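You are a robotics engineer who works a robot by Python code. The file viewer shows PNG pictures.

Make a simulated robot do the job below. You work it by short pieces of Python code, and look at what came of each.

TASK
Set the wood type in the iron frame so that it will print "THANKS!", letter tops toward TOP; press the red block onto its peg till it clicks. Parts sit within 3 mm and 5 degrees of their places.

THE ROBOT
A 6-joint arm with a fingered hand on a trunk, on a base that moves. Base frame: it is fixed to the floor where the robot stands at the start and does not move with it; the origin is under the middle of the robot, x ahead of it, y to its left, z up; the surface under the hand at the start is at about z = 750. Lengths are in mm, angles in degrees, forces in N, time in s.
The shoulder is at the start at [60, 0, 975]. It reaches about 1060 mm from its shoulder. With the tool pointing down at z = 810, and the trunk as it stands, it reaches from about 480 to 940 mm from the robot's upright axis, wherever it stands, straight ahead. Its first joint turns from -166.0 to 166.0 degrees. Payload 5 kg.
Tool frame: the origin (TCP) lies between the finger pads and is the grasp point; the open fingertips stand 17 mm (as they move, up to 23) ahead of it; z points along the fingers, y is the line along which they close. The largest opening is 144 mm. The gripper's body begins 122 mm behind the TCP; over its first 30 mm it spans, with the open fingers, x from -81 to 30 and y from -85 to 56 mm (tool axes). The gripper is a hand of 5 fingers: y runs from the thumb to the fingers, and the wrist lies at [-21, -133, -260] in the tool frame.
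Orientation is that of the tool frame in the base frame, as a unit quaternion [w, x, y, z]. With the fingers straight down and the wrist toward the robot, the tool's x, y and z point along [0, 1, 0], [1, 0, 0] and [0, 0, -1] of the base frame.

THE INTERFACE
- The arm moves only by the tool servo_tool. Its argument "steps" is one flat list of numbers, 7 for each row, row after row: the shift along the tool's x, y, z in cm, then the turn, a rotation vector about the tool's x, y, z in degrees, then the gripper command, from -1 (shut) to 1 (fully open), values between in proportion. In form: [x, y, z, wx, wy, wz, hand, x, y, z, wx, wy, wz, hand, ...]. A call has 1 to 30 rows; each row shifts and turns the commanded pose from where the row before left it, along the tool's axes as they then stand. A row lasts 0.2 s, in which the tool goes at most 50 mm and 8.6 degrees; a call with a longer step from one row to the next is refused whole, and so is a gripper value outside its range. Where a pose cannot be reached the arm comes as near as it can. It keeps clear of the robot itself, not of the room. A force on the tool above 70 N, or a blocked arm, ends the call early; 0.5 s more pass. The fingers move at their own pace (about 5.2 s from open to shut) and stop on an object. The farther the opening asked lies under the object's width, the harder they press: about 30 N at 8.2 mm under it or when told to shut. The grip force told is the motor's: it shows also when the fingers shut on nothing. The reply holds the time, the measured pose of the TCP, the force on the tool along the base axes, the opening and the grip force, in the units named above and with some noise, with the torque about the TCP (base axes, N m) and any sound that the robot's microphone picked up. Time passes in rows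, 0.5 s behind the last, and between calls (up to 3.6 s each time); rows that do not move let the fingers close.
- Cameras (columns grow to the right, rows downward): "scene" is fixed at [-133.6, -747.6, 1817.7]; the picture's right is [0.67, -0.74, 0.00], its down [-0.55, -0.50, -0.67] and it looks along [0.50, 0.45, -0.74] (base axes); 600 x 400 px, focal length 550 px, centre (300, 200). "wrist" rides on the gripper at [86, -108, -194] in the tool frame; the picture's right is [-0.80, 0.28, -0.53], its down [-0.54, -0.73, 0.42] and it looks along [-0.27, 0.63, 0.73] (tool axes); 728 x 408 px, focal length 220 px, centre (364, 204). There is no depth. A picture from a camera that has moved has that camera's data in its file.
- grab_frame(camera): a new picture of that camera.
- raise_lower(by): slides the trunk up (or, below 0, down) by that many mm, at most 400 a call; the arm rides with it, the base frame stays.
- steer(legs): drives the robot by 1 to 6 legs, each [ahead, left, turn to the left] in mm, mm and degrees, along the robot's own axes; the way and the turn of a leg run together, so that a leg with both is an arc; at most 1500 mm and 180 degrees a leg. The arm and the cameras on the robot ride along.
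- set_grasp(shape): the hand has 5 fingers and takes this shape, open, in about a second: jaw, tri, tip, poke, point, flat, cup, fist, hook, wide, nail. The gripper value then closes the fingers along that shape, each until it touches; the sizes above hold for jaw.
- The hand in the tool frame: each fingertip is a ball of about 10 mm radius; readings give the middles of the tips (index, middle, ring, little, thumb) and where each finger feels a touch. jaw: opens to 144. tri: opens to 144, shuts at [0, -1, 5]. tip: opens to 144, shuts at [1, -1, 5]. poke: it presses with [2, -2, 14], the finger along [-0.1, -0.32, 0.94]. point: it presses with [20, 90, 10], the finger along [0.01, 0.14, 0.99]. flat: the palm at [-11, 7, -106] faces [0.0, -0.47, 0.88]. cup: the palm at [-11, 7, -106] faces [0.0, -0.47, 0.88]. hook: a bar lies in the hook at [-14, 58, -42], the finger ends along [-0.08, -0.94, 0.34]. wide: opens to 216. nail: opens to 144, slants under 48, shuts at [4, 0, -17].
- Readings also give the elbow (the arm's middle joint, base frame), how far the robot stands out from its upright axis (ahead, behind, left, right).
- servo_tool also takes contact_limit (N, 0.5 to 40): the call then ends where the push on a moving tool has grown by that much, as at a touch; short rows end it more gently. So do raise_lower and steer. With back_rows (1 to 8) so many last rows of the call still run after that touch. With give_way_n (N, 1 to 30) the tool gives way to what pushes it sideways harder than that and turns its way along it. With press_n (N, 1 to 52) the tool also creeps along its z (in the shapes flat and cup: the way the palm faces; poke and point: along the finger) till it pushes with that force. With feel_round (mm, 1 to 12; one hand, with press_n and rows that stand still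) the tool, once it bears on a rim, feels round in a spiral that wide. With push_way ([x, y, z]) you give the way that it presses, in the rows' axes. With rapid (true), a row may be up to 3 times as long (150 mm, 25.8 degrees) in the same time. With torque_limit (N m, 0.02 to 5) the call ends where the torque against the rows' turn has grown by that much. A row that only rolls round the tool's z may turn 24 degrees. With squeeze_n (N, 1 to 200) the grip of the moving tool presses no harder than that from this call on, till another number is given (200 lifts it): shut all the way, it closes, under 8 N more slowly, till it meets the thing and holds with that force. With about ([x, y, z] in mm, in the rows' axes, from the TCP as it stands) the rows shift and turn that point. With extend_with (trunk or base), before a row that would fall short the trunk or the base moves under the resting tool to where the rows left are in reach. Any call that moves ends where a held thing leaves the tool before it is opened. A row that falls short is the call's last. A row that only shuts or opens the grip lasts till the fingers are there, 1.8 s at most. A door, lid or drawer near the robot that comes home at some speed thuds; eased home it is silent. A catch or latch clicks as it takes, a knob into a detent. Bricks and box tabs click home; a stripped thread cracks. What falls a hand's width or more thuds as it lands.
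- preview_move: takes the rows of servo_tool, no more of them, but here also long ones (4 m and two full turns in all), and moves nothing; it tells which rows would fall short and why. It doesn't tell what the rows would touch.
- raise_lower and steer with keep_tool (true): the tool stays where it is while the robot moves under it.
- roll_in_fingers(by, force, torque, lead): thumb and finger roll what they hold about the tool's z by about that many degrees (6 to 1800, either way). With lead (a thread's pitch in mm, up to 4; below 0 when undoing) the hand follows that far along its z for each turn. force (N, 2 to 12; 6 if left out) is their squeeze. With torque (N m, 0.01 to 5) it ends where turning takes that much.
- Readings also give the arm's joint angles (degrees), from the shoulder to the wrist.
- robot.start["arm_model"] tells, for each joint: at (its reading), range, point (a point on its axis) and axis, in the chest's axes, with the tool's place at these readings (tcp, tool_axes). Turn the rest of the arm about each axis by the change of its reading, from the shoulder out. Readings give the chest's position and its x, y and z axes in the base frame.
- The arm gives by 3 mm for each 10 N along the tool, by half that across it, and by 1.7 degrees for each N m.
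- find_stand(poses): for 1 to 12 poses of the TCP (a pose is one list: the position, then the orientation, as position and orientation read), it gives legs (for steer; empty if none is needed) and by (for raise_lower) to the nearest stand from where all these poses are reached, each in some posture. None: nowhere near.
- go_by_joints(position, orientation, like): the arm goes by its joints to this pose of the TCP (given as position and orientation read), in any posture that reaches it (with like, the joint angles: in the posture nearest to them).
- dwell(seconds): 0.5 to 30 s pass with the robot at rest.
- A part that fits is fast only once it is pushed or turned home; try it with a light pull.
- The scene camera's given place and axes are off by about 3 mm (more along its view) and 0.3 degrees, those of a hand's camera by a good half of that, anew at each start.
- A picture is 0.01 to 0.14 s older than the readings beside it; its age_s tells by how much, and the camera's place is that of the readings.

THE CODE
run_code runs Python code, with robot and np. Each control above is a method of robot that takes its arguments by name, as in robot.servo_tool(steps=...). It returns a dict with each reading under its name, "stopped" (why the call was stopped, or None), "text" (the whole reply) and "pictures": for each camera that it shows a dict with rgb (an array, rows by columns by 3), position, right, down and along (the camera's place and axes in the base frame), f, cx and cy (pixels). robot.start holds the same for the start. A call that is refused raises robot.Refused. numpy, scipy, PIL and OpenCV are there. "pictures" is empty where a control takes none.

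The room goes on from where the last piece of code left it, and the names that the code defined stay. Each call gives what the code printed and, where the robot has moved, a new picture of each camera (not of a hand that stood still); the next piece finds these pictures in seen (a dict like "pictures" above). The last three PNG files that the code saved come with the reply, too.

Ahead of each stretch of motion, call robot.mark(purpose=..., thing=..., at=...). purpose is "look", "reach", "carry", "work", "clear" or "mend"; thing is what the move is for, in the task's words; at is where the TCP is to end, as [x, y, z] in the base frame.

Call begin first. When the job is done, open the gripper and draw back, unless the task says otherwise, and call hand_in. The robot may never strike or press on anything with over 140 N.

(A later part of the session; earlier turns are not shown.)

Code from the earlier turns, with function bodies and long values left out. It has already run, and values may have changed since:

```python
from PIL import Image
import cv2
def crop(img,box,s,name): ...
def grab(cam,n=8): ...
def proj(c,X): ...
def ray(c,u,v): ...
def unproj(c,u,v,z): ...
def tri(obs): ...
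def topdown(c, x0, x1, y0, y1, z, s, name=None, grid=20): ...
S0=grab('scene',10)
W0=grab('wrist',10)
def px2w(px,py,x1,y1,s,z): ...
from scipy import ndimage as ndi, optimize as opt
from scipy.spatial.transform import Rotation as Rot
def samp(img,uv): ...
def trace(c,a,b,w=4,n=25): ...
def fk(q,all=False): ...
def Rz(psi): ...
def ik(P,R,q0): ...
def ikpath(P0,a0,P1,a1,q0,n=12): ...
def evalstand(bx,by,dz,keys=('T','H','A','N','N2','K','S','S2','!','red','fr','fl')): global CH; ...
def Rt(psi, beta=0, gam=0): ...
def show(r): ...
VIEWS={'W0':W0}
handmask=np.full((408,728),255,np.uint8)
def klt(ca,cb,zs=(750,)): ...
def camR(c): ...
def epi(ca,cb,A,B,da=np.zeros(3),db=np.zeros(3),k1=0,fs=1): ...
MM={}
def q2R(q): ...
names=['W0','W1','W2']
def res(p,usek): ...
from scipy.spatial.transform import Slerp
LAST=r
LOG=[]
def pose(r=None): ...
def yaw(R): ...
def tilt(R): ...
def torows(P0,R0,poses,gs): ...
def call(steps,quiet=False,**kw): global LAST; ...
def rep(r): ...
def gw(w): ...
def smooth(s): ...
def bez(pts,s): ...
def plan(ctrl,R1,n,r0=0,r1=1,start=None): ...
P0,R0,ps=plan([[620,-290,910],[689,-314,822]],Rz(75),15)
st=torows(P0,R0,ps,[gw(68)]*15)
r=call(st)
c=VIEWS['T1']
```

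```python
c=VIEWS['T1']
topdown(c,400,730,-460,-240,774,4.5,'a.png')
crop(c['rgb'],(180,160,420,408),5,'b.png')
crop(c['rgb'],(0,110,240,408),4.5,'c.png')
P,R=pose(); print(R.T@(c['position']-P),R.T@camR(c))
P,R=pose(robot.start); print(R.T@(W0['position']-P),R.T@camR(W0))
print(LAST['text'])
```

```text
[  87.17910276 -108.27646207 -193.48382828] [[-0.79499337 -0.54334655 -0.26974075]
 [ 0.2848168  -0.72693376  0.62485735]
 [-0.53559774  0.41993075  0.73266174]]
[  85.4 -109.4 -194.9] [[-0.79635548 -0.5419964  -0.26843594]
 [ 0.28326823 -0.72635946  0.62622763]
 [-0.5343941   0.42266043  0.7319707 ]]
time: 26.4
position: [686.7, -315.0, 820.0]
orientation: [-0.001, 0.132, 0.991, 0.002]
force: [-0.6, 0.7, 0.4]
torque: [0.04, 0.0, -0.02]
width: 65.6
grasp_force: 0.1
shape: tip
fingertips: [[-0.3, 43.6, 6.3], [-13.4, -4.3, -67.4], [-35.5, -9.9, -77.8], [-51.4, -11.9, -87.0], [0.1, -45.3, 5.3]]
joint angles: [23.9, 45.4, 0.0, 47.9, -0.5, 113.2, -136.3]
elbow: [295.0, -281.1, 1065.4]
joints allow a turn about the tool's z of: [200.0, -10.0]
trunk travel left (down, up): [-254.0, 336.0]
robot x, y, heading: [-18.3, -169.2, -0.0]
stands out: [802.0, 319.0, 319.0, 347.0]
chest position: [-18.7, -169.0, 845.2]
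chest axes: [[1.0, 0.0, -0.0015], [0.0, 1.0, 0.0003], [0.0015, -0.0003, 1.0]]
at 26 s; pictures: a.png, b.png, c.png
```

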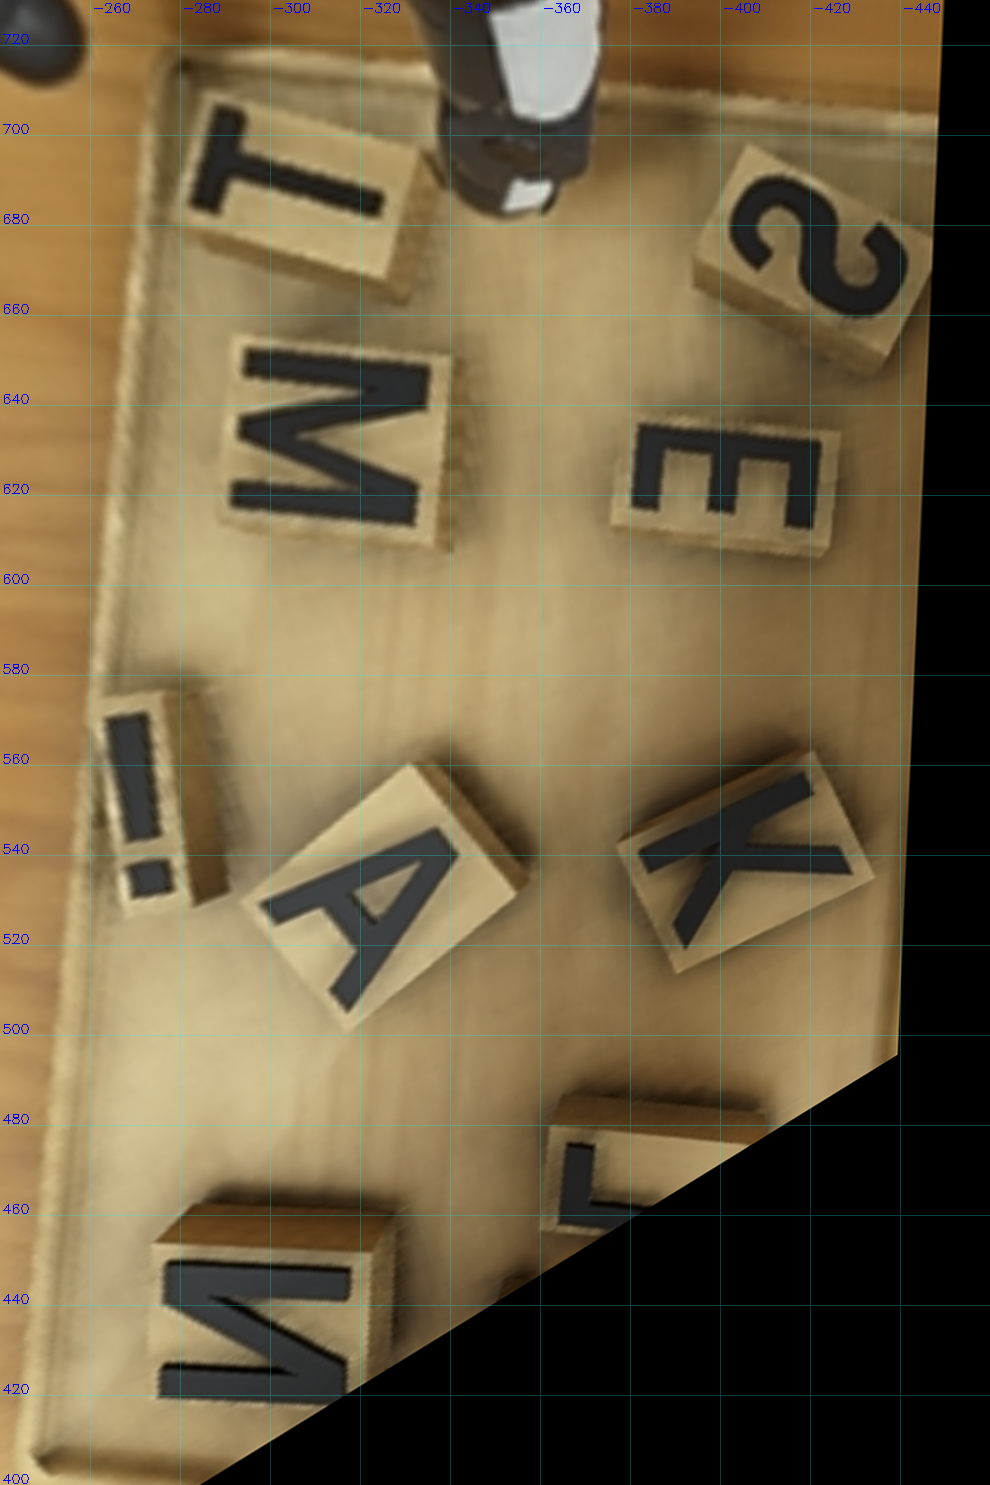

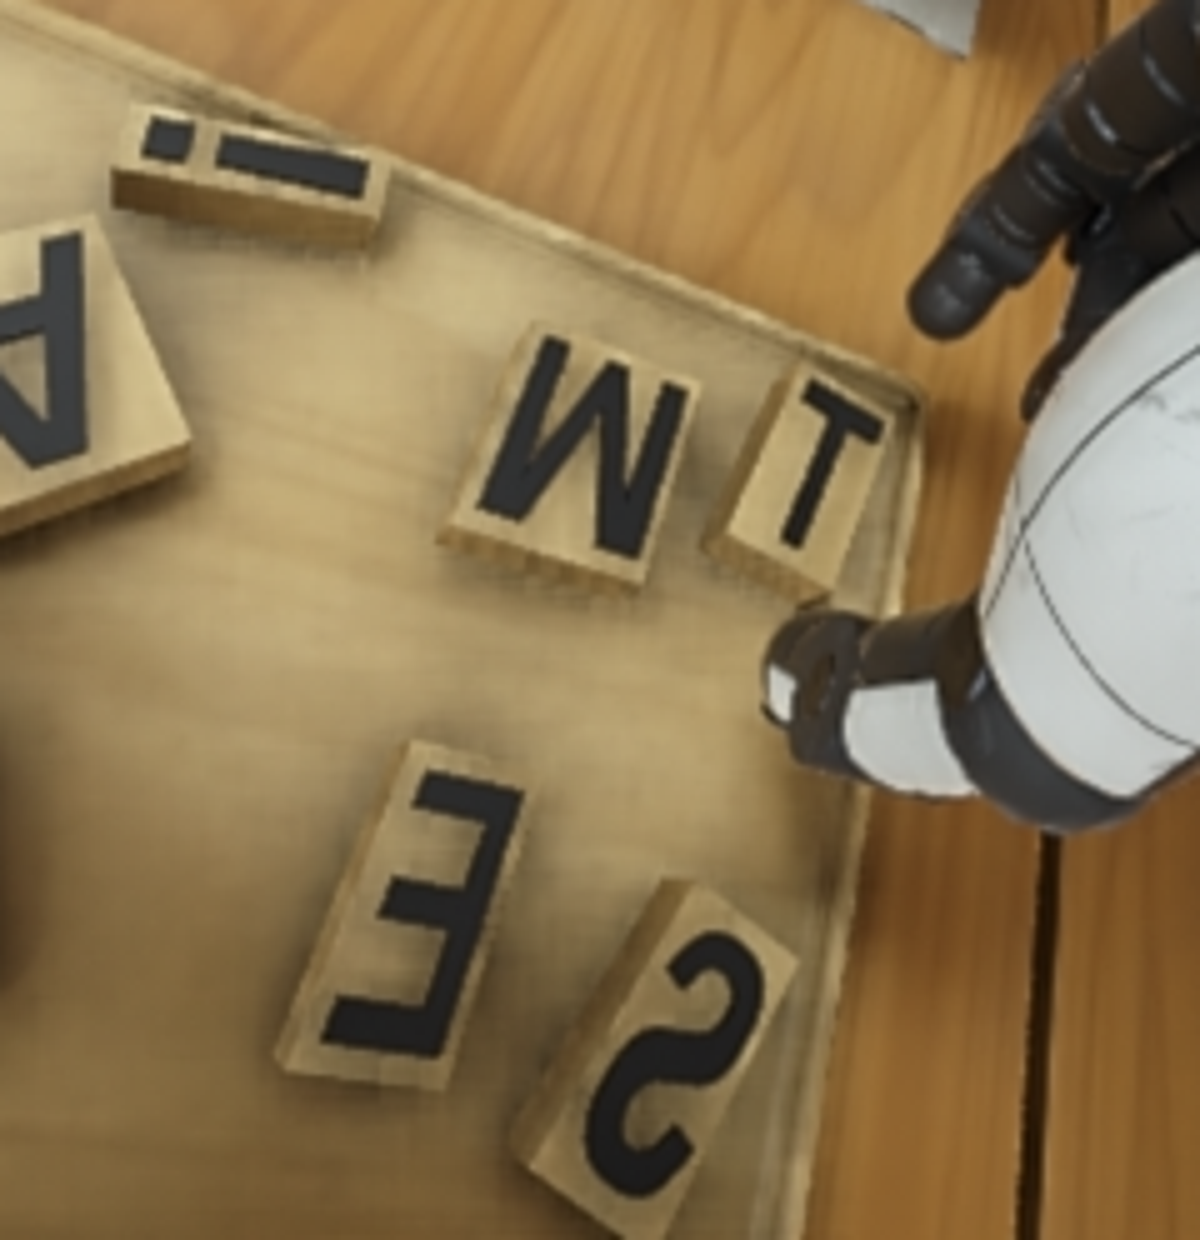

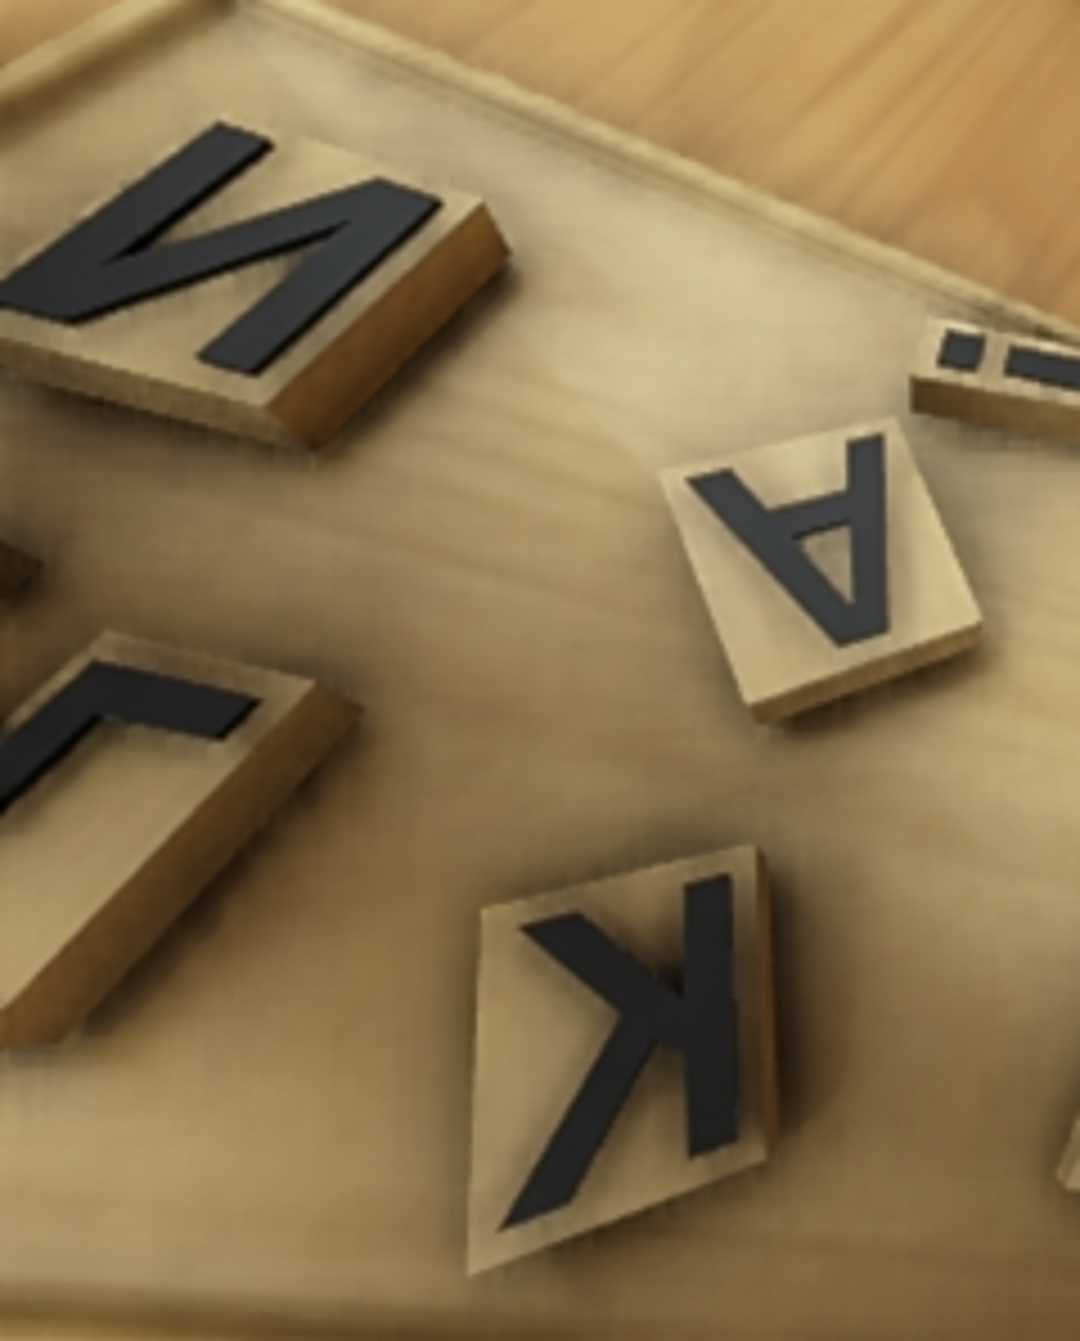

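```python
def rect(x,y,psi,L,W,z):
    p=np.radians(psi);u=np.array([np.cos(p),np.sin(p),0]);v=np.array([-np.sin(p),np.cos(p),0]);c=np.array([x,y,z])
    return np.array([c+u*L/2+v*W/2,c-u*L/2+v*W/2,c-u*L/2-v*W/2,c+u*L/2-v*W/2])  # edges: 0 left,1 foot,2 right,3 head
def geom(p,name):
    if name=='fo': return np.vstack([rect(p['fx'],p['fy'],p['fa'],p['foL'],p['foW'],z) for z in (p['fz'],p['tz'])])
    if name=='fi': return np.vstack([rect(p['fx'],p['fy'],p['fa'],p['fiL'],p['fiW'],z) for z in (p['fz'],p['bz'])])
    zt=p['rz'] if name=='R' else p['z1']
    return np.vstack([rect(p[name+'x'],p[name+'y'],p[name+'a'],p['RL'] if name=='R' else p['L'],p[name+'w'],z) for z in (zt,p['z0'])])
def visedges(V,C,inner=False):
    E=[(i,(i+1)%4,1.) for i in range(4)];cen=V.mean(0)
    for i in range(4):
        j=(i+1)%4;m=(V[i]+V[j]+V[i+4]+V[j+4])/4;n=m-cen;n/=np.linalg.norm(n)
        if inner:n=-n
        d=C-m
        if n@d/np.linalg.norm(d)>.2: E.append((i+4,j+4,.5))
    return E
def cam(p,v):
    c=ALL[v];R=camR(c);C=c['position'].copy()
    if v!='S0':
        C=C+R@np.array([p['hx'],p['hy'],p['hz']]);R=R@Rot.from_rotvec(np.radians([p['ha'],p['hb'],p['hc']])).as_matrix()
    C=C+[p.get(v+'_x',0),p.get(v+'_y',0),p.get(v+'_z',0)];R=Rot.from_rotvec(np.radians([p.get(v+'_a',0),p.get(v+'_b',0),p.get(v+'_c',0)])).as_matrix()@R
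    d=dict(c);d.update(position=C,right=R[:,0],down=R[:,1],along=R[:,2]);return d
def findedge(c,A,B,w,mask=None,step=4,thr=4):
    a,b=proj(c,[A,B]);l=np.linalg.norm(b-a)
    if l<7 or l>1500 or (A-c['position'])@c['along']<20 or (B-c['position'])@c['along']<20: return np.zeros((0,2))
    t=(b-a)/l;n=np.array([-t[1],t[0]]);ss=np.linspace(3.5,l-3.5,max(2,int((l-7)/step)+1));P=a+ss[:,None]*t
    H,Wd=c['fl'].shape[:2];ok=(P[:,0]>4)&(P[:,0]<Wd-4)&(P[:,1]>4)&(P[:,1]<H-4);P=P[ok]
    if mask is not None and len(P): P=P[mask[P[:,1].astype(int),P[:,0].astype(int)]>0]
    if not len(P): return np.zeros((0,2))
    o=np.arange(-w-1.5,w+1.51,.1)
    uv=P[:,None,None,:]+o[None,:,None,None]*n+np.arange(-2,2.1,.67)[None,None,:,None]*t
    pr=samp(c['fl'],uv).mean(2);g=np.linalg.norm(ndi.gaussian_filter1d(pr,5,axis=1,order=1,mode='nearest'),axis=2)*10
    g=g[:,15:-15];o=o[15:-15];k=g.argmax(1);ok=(k>0)&(k<len(o)-1)&(g.max(1)>thr)
    return (P+o[k][:,None]*n)[ok]
def linedist(c,A,B,Q):
    a,b=proj(c,[A,B]);t=(b-a)/np.linalg.norm(b-a);return (Q-a)@np.array([-t[1],t[0]])
def rob(e): return np.sign(e)*np.sqrt(np.log1p(e**2))
mask68=np.full((408,728),255,np.uint8)
cv2.fillPoly(mask68,[np.array([(357,218),(385,175),(420,135),(460,133),(690,235),(728,228),(728,408),(600,408),(480,280),(395,332),(335,315),(328,295),(338,278),(372,276),(383,232),(366,232)],np.int32)],0)
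ALL=VIEWS; ALL['S0']=S0
MASK={'W0':handmask,'W1':handmask,'W2':handmask,'T1':mask68,'S0':None}
p=dict(fx=550,fy=14,fa=-4.8,foL=82,foW=267,fiL=50,fiW=235,fz=760,bz=752,tz=748,L=48,RL=48,z1=773,z0=755,rz=773,hx=0,hy=0,hz=0,ha=0,hb=0,hc=0)
for k,v in {'T':(689,-312,75,30),'H':(413,-370,-6,34),'A':(531,-331,-51,37),'N':(436,-304,88,35),'K':(538,-412,115.5,31),'S':(674,-426,63,28),'!':(551,-277,11,14),'R':(420,-415,0,22),'M':(632,-320,86,42),'E':(622,-407,86,26),'J':(467,-391,86,24)}.items():
    for a,b in zip('xyaw',v): p[k+a]=b
PRI={k:1. for k in ['hx','hy','hz']};PRI.update({k:.12 for k in ['ha','hb','hc']})
def addview(v,off=(0,0,0)):
    for a,o in zip('xyzabc',list(off)+[0,0,0]):
        p[v+'_'+a]=o; PRI[v+'_'+a]=dict(x=5,y=5,z=.7,a=.1,b=.1,c=.3)[a]
for v,o in [('W0',(0,0,0)),('W1',(-1,0,0)),('W2',(-3.5,-5,0)),('T1',(0,-6,0)),('S0',(0,0,0))]: addview(v,o)
PRI.update({'W0_x':.7,'W0_y':.7,'W0_c':.1,'S0_x':3,'S0_y':3,'S0_z':3,'S0_a':.25,'S0_b':.25,'S0_c':.25})
TRAY=list('THANKS!RMEJ'); SEE={v:['fo','fi']+TRAY for v in ['W0','W1','W2','T1']}
def collect(views,w):
    obs=[]
    for v in views:
        c=cam(p,v)
        for n in SEE[v]:
            V=geom(p,n)
            for i,j,wt in visedges(V,c['position'],n=='fi'):
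                Q=findedge(c,V[i],V[j],w,MASK[v])
                if len(Q): obs.append((v,n,i,j,wt,Q))
    return obs
def solve(obs,free):
    p0=dict(p);vs=set(o[0] for o in obs);ns=set(o[1] for o in obs)
    def f(x):
        q=dict(p0);q.update(zip(free,x));cs={v:cam(q,v) for v in vs};gs={n:geom(q,n) for n in ns}
        out=[wt*rob(linedist(cs[v],gs[n][i],gs[n][j],Q)/.35) for v,n,i,j,wt,Q in obs]
        out.append(np.array([q[k]/PRI[k] if k in PRI else (q[k]-p0[k])/5 for k in free]));return np.concatenate(out)
    s=opt.least_squares(f,[p0[k] for k in free],max_nfev=12);p.update(zip(free,s.x));return s
def overlay(c,Vs,box,s,name=None,pts=None):
    im=np.array(Image.fromarray(c['rgb']).crop(box).resize((int((box[2]-box[0])*s),int((box[3]-box[1])*s)),Image.BICUBIC))
    for V,inner in Vs:
        if ((V-c['position'])@c['along']).min()<20: continue
        uv=(proj(c,V)-box[:2])*s-.5
        for i,j,w in visedges(V,c['position'],inner): cv2.line(im,tuple(int(x) for x in uv[i]*16),tuple(int(x) for x in uv[j]*16),(0,255,255) if w==1 else (0,255,0),1,cv2.LINE_AA,4)
    if pts is not None:
        for q in (pts-box[:2])*s: cv2.circle(im,(int(q[0]),int(q[1])),2,(255,0,255),-1)
    if name: Image.fromarray(im).save(name)
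    return im
vs=['W0','W1','W2','T1']
for w in [2,1.5,1]:
    obs=collect(vs,w); s=solve(obs,[k for k in p if not k.startswith('S0')]); print(s.cost,len(s.fun))
print({k:round(float(v),2) for k,v in p.items()})
for v,nm,box,sc in [('T1','a.png',(0,0,420,408),3),('W1','b.png',(100,100,480,408),3.5),('W2','c.png',(40,80,440,408),3.3)]:
    overlay(cam(p,v),[(geom(p,n),n=='fi') for n in SEE[v]],box,sc,nm)
```

```text
430.6798895765469 1528
255.37562674764732 1546
227.09818242643507 1627
{'fx': 550.79, 'fy': 14.95, 'fa': -4.87, 'foL': 82.16, 'foW': 268.2, 'fiL': 50.82, 'fiW': 235.46, 'fz': 760.6, 'bz': 759.44, 'tz': 747.38, 'L': 49.05, 'RL': 47.12, 'z1': 775.46, 'z0': 756.9, 'rz': 775.05, 'hx': -0.15, 'hy': 0.32, 'hz': -0.27, 'ha': 0.17, 'hb': 0.06, 'hc': 0.1, 'Tx': 691.29, 'Ty': -312.24, 'Ta': 73.41, 'Tw': 30.02, 'Hx': 413.33, 'Hy': -367.37, 'Ha': -7.04, 'Hw': 31.61, 'Ax': 532.53, 'Ay': -329.4, 'Aa': -51.2, 'Aw': 37.89, 'Nx': 437.47, 'Ny': -301.9, 'Na': 87.15, 'Nw': 34.44, 'Kx': 539.91, 'Ky': -411.04, 'Ka': 115.21, 'Kw': 31.49, 'Sx': 674.41, 'Sy': -427.54, 'Sa': 62.29, 'Sw': 25.27, '!x': 553.89, '!y': -277.89, '!a': 8.26, '!w': 13.3, 'Rx': 419.56, 'Ry': -414.59, 'Ra': -1.93, 'Rw': 23.09, 'Mx': 633.5, 'My': -320.11, 'Ma': 83.62, 'Mw': 39.37, 'Ex': 622.61, 'Ey': -407.0, 'Ea': 83.62, 'Ew': 25.72, 'Jx': 469.33, 'Jy': -390.42, 'Ja': 84.13, 'Jw': 23.79, 'W0_x': -0.0, 'W0_y': 0.15, 'W0_z': 0.16, 'W0_a': -0.0, 'W0_b': 0.03, 'W0_c': 0.04, 'W1_x': -1.84, 'W1_y': -0.52, 'W1_z': 0.36, 'W1_a': 0.05, 'W1_b': -0.0, 'W1_c': 0.11, 'W2_x': -2.69, 'W2_y': -3.06, 'W2_z': -1.72, 'W2_a': -0.08, 'W2_b': 0.05, 'W2_c': -0.03, 'T1_x': 1.8, 'T1_y': -7.12, 'T1_z': 1.19, 'T1_a': 0.23, 'T1_b': 0.02, 'T1_c': -0.45, 'S0_x': 0.0, 'S0_y': 0.0, 'S0_z': 0.0, 'S0_a': 0.0, 'S0_b': 0.0, 'S0_c': 0.0}
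at 26 s; pictures: a.png, b.png, c.png
```

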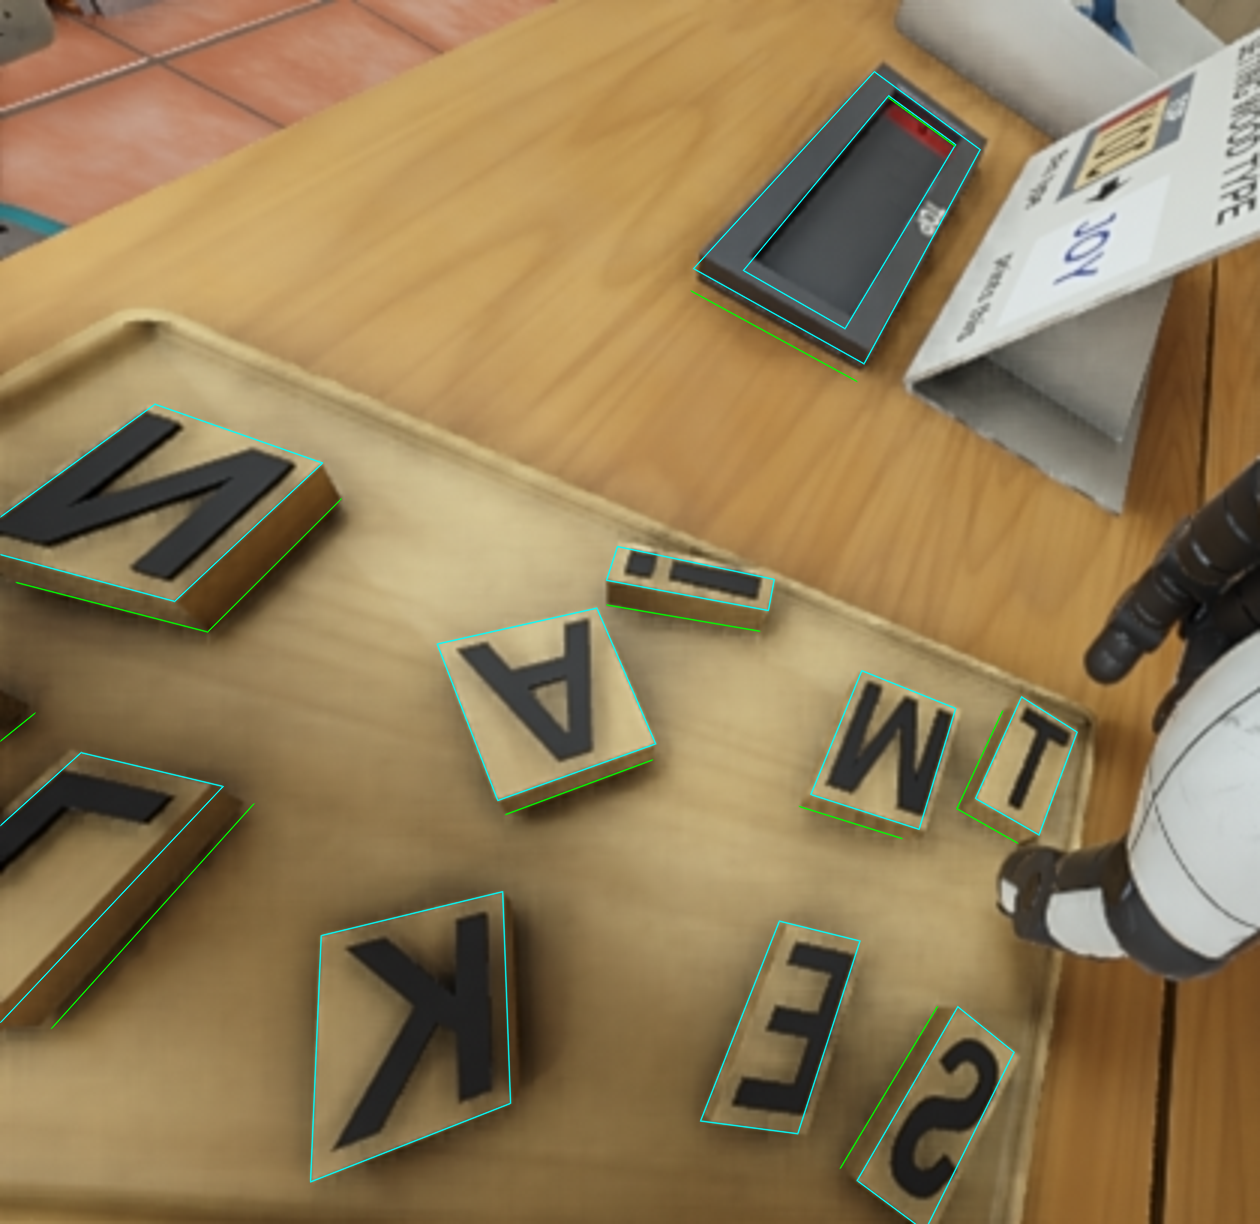

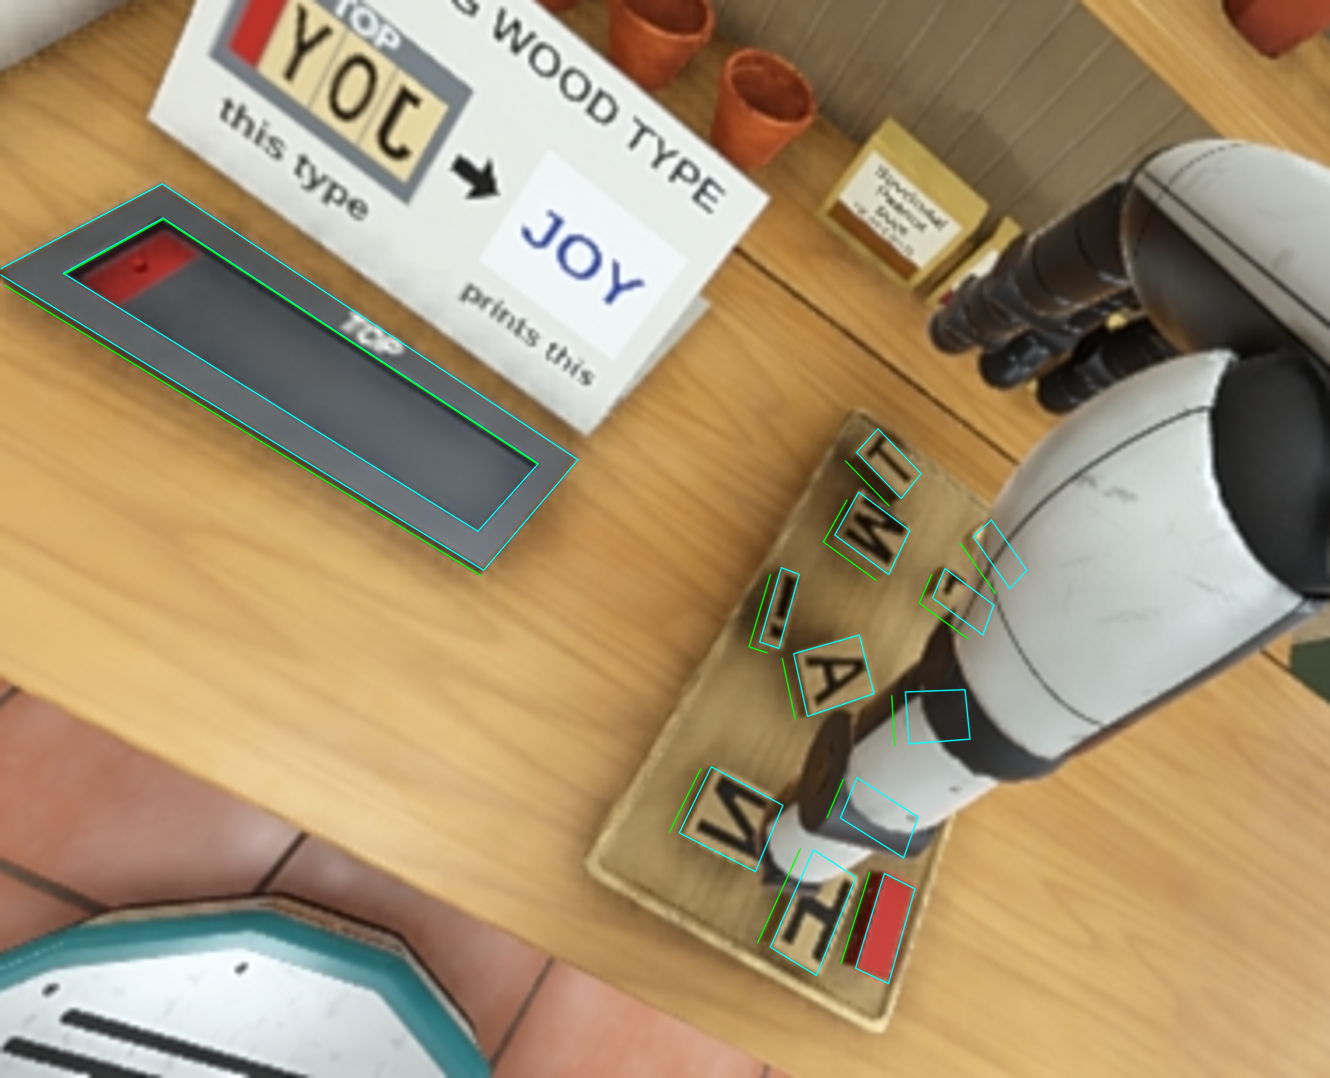

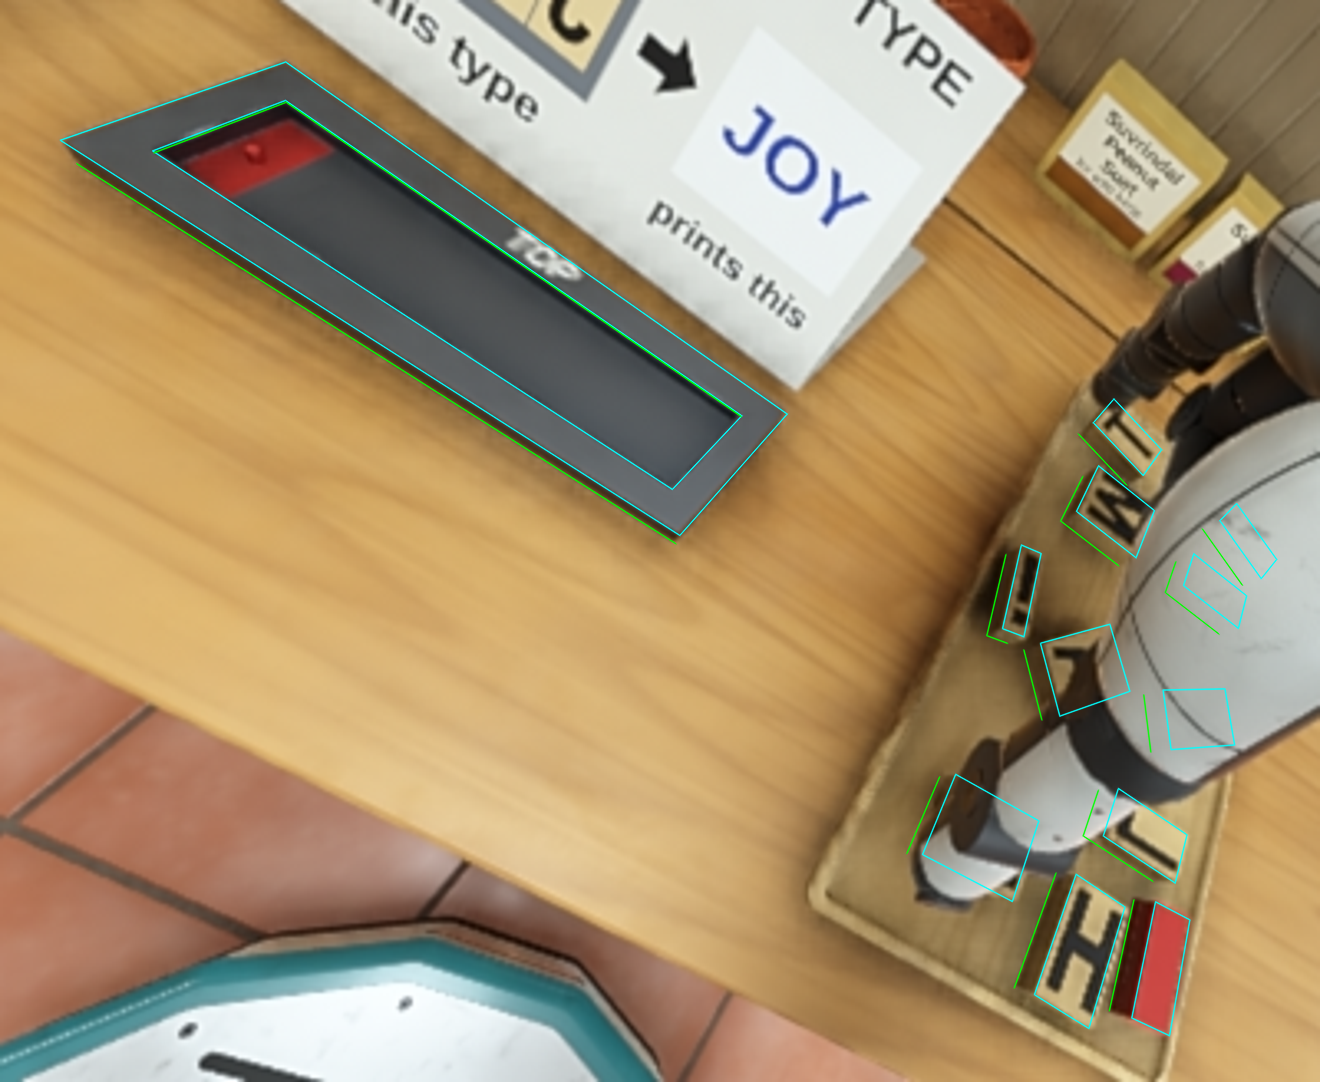

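```python
def proj(c,X):
    X=np.asarray(X,float); d=X-c['position']; z=d@c['along']
    x=(d@c['right'])/z;y=(d@c['down'])/z;k=c.get('k1',0)
    if k:
        r2=np.minimum(x*x+y*y,5);x=x*(1+k*r2);y=y*(1+k*r2)
    return np.stack([c['cx']+c['f']*x,c['cy']+c['f']*y],-1)
def localfit(v,names,keys,init={},ws=(2.5,1.5,1,.8)):
    global p
    keep=dict(p); old=SEE[v]; SEE[v]=names
    for k,d in init.items(): p[k]+=d
    for w in ws:
        o=collect([v],w)
        if not o: break
        solve(o,keys)
    o=collect([v],.8); out={k:round(float(p[k]),1) for k in keys}
    p.clear();p.update(keep);SEE[v]=old;return o,out
p['bz']=752.5
OBS=[]
for v in vs:
    o,out=localfit(v,['fo','fi'],['fx','fy','fa','foL','foW','fiL','fiW'],{'fy':13,'fx':.5} if v=='T1' else {},ws=(1.5,1,.8)); OBS+=o;print(v,out)
good={'W0':'NJAKR','W1':'TM!ANHR','W2':'!HRM','T1':'TM!ANKESJ'}
for v in vs:
    for n in good[v]:
        o,out=localfit(v,[n],[n+a for a in 'xyaw']+['L'],ws=(1.2,1,.8)); OBS+=o; print(v,n,out)
def undist(c,Q):
    k=c.get('k1',0)
    if not k: return Q
    x=(Q-[c['cx'],c['cy']])/c['f'];u=x.copy()
    for _ in range(6): u=x/(1+k*(u**2).sum(-1,keepdims=True))
    return u*c['f']+[c['cx'],c['cy']]
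def linedist(c,A,B,Q):
    a,b=proj({**c,'k1':0},[A,B]);t=(b-a)/np.linalg.norm(b-a);return (undist(c,Q)-a)@np.array([-t[1],t[0]])
cam_old=cam
def cam(p,v):
    d=cam_old(p,v)
    if v!='S0': d['f']=d['f']*(1+p.get('df',0)/100); d['k1']=p.get('k1',0)/100; d['cx']=d['cx']+p.get('dcx',0); d['cy']=d['cy']+p.get('dcy',0)
    return d
p.update(df=0,k1=0,dcx=0,dcy=0);PRI.update(df=3,k1=2,dcx=3,dcy=3)
keep=dict(p)
def rob(e): return np.sign(e)*np.sqrt(2*(np.sqrt(1+e**2)-1))
for ex in [['df','k1','dcx','dcy'],['k1','dcx','dcy'],['dcx','dcy'],[]]:
    p.update(keep)
    s=solve(OBS,[k for k in p if not k.startswith('S0') and k not in ex]);print(s.cost,len(s.fun),{k:round(float(v),2) for k,v in p.items() if not (k[0] in TRAY and len(k)==2) and not k.startswith('S0')})
```

```text
W0 {'fx': 550.8, 'fy': 15.0, 'fa': -4.8, 'foL': 82.1, 'foW': 267.5, 'fiL': 51.5, 'fiW': 236.4}
W1 {'fx': 550.7, 'fy': 14.6, 'fa': -4.8, 'foL': 81.9, 'foW': 269.0, 'fiL': 50.8, 'fiW': 235.1}
W2 {'fx': 550.6, 'fy': 14.6, 'fa': -4.9, 'foL': 81.8, 'foW': 269.3, 'fiL': 50.1, 'fiW': 235.0}
T1 {'fx': 551.9, 'fy': 28.0, 'fa': -5.3, 'foL': 84.4, 'foW': 272.9, 'fiL': 51.6, 'fiW': 240.5}
W0 N {'Nx': 436.4, 'Ny': -302.3, 'Na': 87.3, 'Nw': 32.2, 'L': 46.4}
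W0 J {'Jx': 469.4, 'Jy': -390.9, 'Ja': 83.7, 'Jw': 24.1, 'L': 48.3}
W0 A {'Ax': 533.5, 'Ay': -330.8, 'Aa': -50.4, 'Aw': 38.0, 'L': 49.9}
W0 K {'Kx': 539.6, 'Ky': -412.1, 'Ka': 115.1, 'Kw': 27.7, 'L': 48.8}
W0 R {'Rx': 419.5, 'Ry': -414.2, 'Ra': -2.7, 'Rw': 22.7, 'L': 49.0}
W1 T {'Tx': 691.5, 'Ty': -312.0, 'Ta': 73.7, 'Tw': 30.4, 'L': 50.8}
W1 M {'Mx': 634.2, 'My': -320.7, 'Ma': 85.1, 'Mw': 38.9, 'L': 48.8}
W1 ! {'!x': 553.8, '!y': -277.3, '!a': 8.3, '!w': 12.3, 'L': 49.0}
W1 A {'Ax': 533.8, 'Ay': -331.1, 'Aa': -51.1, 'Aw': 38.3, 'L': 49.1}
W1 N {'Nx': 436.5, 'Ny': -301.8, 'Na': 86.4, 'Nw': 33.5, 'L': 49.0}
W1 H {'Hx': 413.5, 'Hy': -367.0, 'Ha': -5.9, 'Hw': 31.5, 'L': 49.0}
W1 R {'Rx': 419.6, 'Ry': -414.9, 'Ra': -2.1, 'Rw': 23.5, 'L': 49.0}
W2 ! {'!x': 553.8, '!y': -277.4, '!a': 8.1, '!w': 12.7, 'L': 49.0}
W2 H {'Hx': 413.3, 'Hy': -367.5, 'Ha': -7.2, 'Hw': 31.7, 'L': 49.1}
W2 R {'Rx': 419.6, 'Ry': -414.1, 'Ra': -1.7, 'Rw': 22.3, 'L': 49.0}
W2 M {'Mx': 634.8, 'My': -321.1, 'Ma': 84.3, 'Mw': 37.7, 'L': 48.6}
T1 T {'Tx': 691.4, 'Ty': -311.9, 'Ta': 73.5, 'Tw': 30.0, 'L': 49.9}
T1 M {'Mx': 633.5, 'My': -319.9, 'Ma': 83.5, 'Mw': 39.3, 'L': 49.5}
T1 ! {'!x': 554.0, '!y': -278.0, '!a': 8.1, '!w': 13.3, 'L': 48.8}
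T1 A {'Ax': 532.5, 'Ay': -329.4, 'Aa': -51.2, 'Aw': 37.9, 'L': 49.1}
T1 N {'Nx': 437.5, 'Ny': -301.9, 'Na': 87.1, 'Nw': 34.5, 'L': 49.0}
T1 K {'Kx': 539.9, 'Ky': -411.0, 'Ka': 115.2, 'Kw': 31.5, 'L': 49.0}
T1 E {'Ex': 622.6, 'Ey': -407.0, 'Ea': 83.7, 'Ew': 25.7, 'L': 49.0}
T1 S {'Sx': 674.4, 'Sy': -427.5, 'Sa': 62.2, 'Sw': 25.3, 'L': 49.2}
T1 J {'Jx': 469.3, 'Jy': -390.4, 'Ja': 84.1, 'Jw': 23.8, 'L': 49.0}
256.4495929805847 1553 {'fx': 548.71, 'fy': 15.82, 'fa': -4.94, 'foL': 81.31, 'foW': 265.93, 'fiL': 50.08, 'fiW': 232.99, 'fz': 765.11, 'bz': 755.13, 'tz': 752.0, 'L': 49.31, 'z1': 772.66, 'z0': 754.04, 'rz': 773.3, 'hx': 0.15, 'hy': 0.28, 'hz': 0.19, 'ha': 0.07, 'hb': -0.08, 'hc': 0.1, 'W0_x': 0.15, 'W0_y': -0.13, 'W0_z': -0.28, 'W0_a': 0.11, 'W0_b': -0.01, 'W0_c': -0.0, 'W1_x': -1.12, 'W1_y': 1.83, 'W1_z': 0.91, 'W1_a': 0.06, 'W1_b': 0.06, 'W1_c': -0.0, 'W2_x': -3.04, 'W2_y': -0.04, 'W2_z': -0.71, 'W2_a': -0.1, 'W2_b': -0.01, 'W2_c': -0.13, 'T1_x': 2.05, 'T1_y': -5.57, 'T1_z': -0.0, 'T1_a': 0.07, 'T1_b': 0.01, 'T1_c': 0.14, 'df': 0.0, 'k1': 0.0, 'dcx': 0.0, 'dcy': 0.0}
256.43687076975897 1554 {'fx': 548.76, 'fy': 15.73, 'fa': -4.94, 'foL': 81.3, 'foW': 265.85, 'fiL': 50.07, 'fiW': 232.93, 'fz': 765.12, 'bz': 755.14, 'tz': 752.01, 'L': 49.3, 'z1': 772.66, 'z0': 754.04, 'rz': 773.32, 'hx': 0.14, 'hy': 0.3, 'hz': 0.17, 'ha': 0.07, 'hb': -0.07, 'hc': 0.1, 'W0_x': 0.14, 'W0_y': -0.13, 'W0_z': -0.27, 'W0_a': 0.11, 'W0_b': -0.01, 'W0_c': -0.01, 'W1_x': -1.13, 'W1_y': 1.86, 'W1_z': 0.91, 'W1_a': 0.06, 'W1_b': 0.07, 'W1_c': -0.0, 'W2_x': -3.03, 'W2_y': -0.02, 'W2_z': -0.71, 'W2_a': -0.1, 'W2_b': -0.01, 'W2_c': -0.13, 'T1_x': 2.06, 'T1_y': -5.59, 'T1_z': -0.01, 'T1_a': 0.07, 'T1_b': 0.01, 'T1_c': 0.15, 'df': 0.04, 'k1': 0.0, 'dcx': 0.0, 'dcy': 0.0}
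256.120209969517 1555 {'fx': 548.84, 'fy': 15.5, 'fa': -4.96, 'foL': 81.22, 'foW': 265.52, 'fiL': 50.02, 'fiW': 232.66, 'fz': 764.95, 'bz': 754.98, 'tz': 751.86, 'L': 49.28, 'z1': 772.44, 'z0': 753.82, 'rz': 773.09, 'hx': 0.15, 'hy': 0.32, 'hz': 0.1, 'ha': 0.06, 'hb': -0.08, 'hc': 0.1, 'W0_x': 0.12, 'W0_y': -0.13, 'W0_z': -0.31, 'W0_a': 0.09, 'W0_b': -0.0, 'W0_c': -0.02, 'W1_x': -1.27, 'W1_y': 1.85, 'W1_z': 0.92, 'W1_a': 0.06, 'W1_b': 0.07, 'W1_c': 0.01, 'W2_x': -3.05, 'W2_y': -0.11, 'W2_z': -0.68, 'W2_a': -0.09, 'W2_b': -0.01, 'W2_c': -0.11, 'T1_x': 2.07, 'T1_y': -5.73, 'T1_z': 0.01, 'T1_a': 0.08, 'T1_b': 0.01, 'T1_c': 0.18, 'df': 0.16, 'k1': 0.1, 'dcx': 0.0, 'dcy': 0.0}
256.04663456546774 1557 {'fx': 548.86, 'fy': 15.68, 'fa': -4.96, 'foL': 81.24, 'foW': 265.51, 'fiL': 50.03, 'fiW': 232.64, 'fz': 764.87, 'bz': 754.9, 'tz': 751.77, 'L': 49.33, 'z1': 772.29, 'z0': 753.67, 'rz': 772.97, 'hx': 0.2, 'hy': 0.35, 'hz': 0.08, 'ha': 0.05, 'hb': -0.07, 'hc': 0.1, 'W0_x': 0.11, 'W0_y': -0.15, 'W0_z': -0.34, 'W0_a': 0.09, 'W0_b': -0.0, 'W0_c': -0.02, 'W1_x': -1.31, 'W1_y': 1.8, 'W1_z': 0.95, 'W1_a': 0.06, 'W1_b': 0.07, 'W1_c': 0.01, 'W2_x': -3.07, 'W2_y': -0.07, 'W2_z': -0.68, 'W2_a': -0.09, 'W2_b': -0.01, 'W2_c': -0.11, 'T1_x': 2.19, 'T1_y': -5.68, 'T1_z': 0.02, 'T1_a': 0.08, 'T1_b': 0.01, 'T1_c': 0.16, 'df': 0.16, 'k1': 0.09, 'dcx': 0.16, 'dcy': 0.13}
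at 26 s; pictures: none, as the robot has not moved
```

```python
p.update(df=0,k1=0,dcx=0,dcy=0); s=solve(OBS,[k for k in p if not k.startswith('S0') and k not in ['df','k1','dcx','dcy']])
print({k:round(float(v),1) for k,v in p.items() if (k[0] in TRAY and len(k)==2)})
RTC=Rz(0).T@camR(W0); PTC=np.array([86,-108.3,-194.2])
def tool(c):
    R=camR(c)@RTC.T; return c['position']-R@PTC,R
def corr(c):
    R=camR(c);C=c['position']+R@np.array([p['hx'],p['hy'],p['hz']]);R=R@Rot.from_rotvec(np.radians([p['ha'],p['hb'],p['hc']])).as_matrix()
    d=dict(c);d.update(position=C,right=R[:,0],down=R[:,1],along=R[:,2]);return d
def look(name,n=3):
    c=grab('wrist',n); c['read']={k:v for k,v in LAST.items() if k!='pictures'}; VIEWS[name]=c; P,R=tool(c); print(name,'tool by cam',P.round(1),'yaw %.2f'%yaw(R),tilt(R)); return c
def boxV(b): return np.vstack([rect(b['x'],b['y'],b['a'],b['L'],b['w'],z) for z in (b['z'],b['z']-b['h'])])
def fitbox(c,b,free='xya',mask=None,ws=(2,1.2,.8),Vf=boxV,skip=()):
    b=dict(b);free=list(free)
    for w in ws:
        V=Vf(b);ob=[(i,j,wt,findedge(c,V[i],V[j],w,mask,step=3,thr=3)) for i,j,wt in visedges(V,c['position']) if (i,j) not in skip];ob=[o for o in ob if len(o[3])];x0=np.array([b[k] for k in free],float)
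        def f(x):
            V=Vf({**b,**dict(zip(free,x))});e=np.concatenate([wt*np.sqrt(np.log1p((linedist(c,V[i],V[j],Q)/.35)**2)) for i,j,wt,Q in ob]);return np.r_[e,(x-x0)/3]
        s=opt.least_squares(f,x0);b.update(zip(free,s.x))
    b['pts']=np.vstack([o[3] for o in ob]);return b
def bs(b): return {k:round(float(v),2) for k,v in b.items() if k!='pts'}
def trayblock(n,off=(0,0)): return dict(x=p[n+'x']+off[0],y=p[n+'y']+off[1],a=p[n+'a'],w=p[n+'w'],L=49,z=772.7,h=18.6)
c=VIEWS['T1'];b=fitbox(corr(c),trayblock('T',(-2,5.6)),'xyawL',mask68);print(bs(b)); bT=b
u=Rz(b['a'])[:,1];tgt=np.array([b['x'],b['y'],793])-5.5*u
P0,R0,ps=plan([[tgt[0],tgt[1],808],tgt],Rz(b['a']),4,start=tool(c));print(tgt)
r=call(torows(P0,R0,ps,[gw(68)]*4))
c=look('T2');b=fitbox(corr(c),b,'xyawL',mask68);print(bs(b))
P,R=tool(c);print(R.T@([b['x'],b['y'],b['z']]-P))
overlay(corr(c),[(boxV(b),False)],(300,190,420,330),8,'a.png',np.vstack([b['pts'],proj(corr(c),P+np.array(r['fingertips'])[[0,4]]@R.T)]))
```

```text
{'RL': 47.5, 'Tx': 690.8, 'Ty': -309.2, 'Ta': 74.0, 'Tw': 30.1, 'Hx': 412.6, 'Hy': -366.0, 'Ha': -7.5, 'Hw': 31.7, 'Ax': 531.8, 'Ay': -328.2, 'Aa': -50.7, 'Aw': 38.1, 'Nx': 436.0, 'Ny': -301.6, 'Na': 87.7, 'Nw': 34.6, 'Kx': 540.0, 'Ky': -410.0, 'Ka': 115.8, 'Kw': 31.7, 'Sx': 675.3, 'Sy': -425.2, 'Sa': 63.0, 'Sw': 25.4, '!x': 552.7, '!y': -276.3, '!a': 8.8, '!w': 13.3, 'Rx': 418.7, 'Ry': -412.6, 'Ra': -2.1, 'Rw': 22.8, 'Mx': 633.0, 'My': -317.8, 'Ma': 84.1, 'Mw': 39.5, 'Ex': 623.0, 'Ey': -405.1, 'Ea': 84.3, 'Ew': 25.8, 'Jx': 468.8, 'Jy': -390.1, 'Ja': 84.6, 'Jw': 23.9}
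{'x': 689.12, 'y': -304.82, 'a': 73.96, 'w': 30.13, 'L': 49.95, 'z': 772.7, 'h': 18.6}
[ 687.60364413 -310.10911124  793.        ]
t 27.5 stop None P [ 690.4 -310.5  794.6] yaw 74.48 tilt [-0.21  0.14] F [-0.4, -0.1, -0.3] T [-0.06, -0.02, 0.03] w 65.7 gf 0.1 tips [-0.3, 43.6, 6.3] [0.1, -45.3, 5.3] q [23.5, 45.4, 0.0, 51.3, 1.8, 108.7, -135.2] chest [-18.6, -169.1, 845.2] {'touch': [None, None, None, None, [0.0, -45.1, 16.8]], "joints allow a turn about the tool's z of": [200.0, -20.0]}
T2 tool by cam [ 688.7 -309.8  795.4] yaw 74.46 [-0.28  0.22]
{'x': 688.63, 'y': -304.24, 'a': 77.45, 'w': 27.56, 'L': 48.67, 'z': 772.7, 'h': 18.6}
[ 1.45738046  5.30665588 22.69784634]
at 28 s; pictures: scene, wrist, a.png
```

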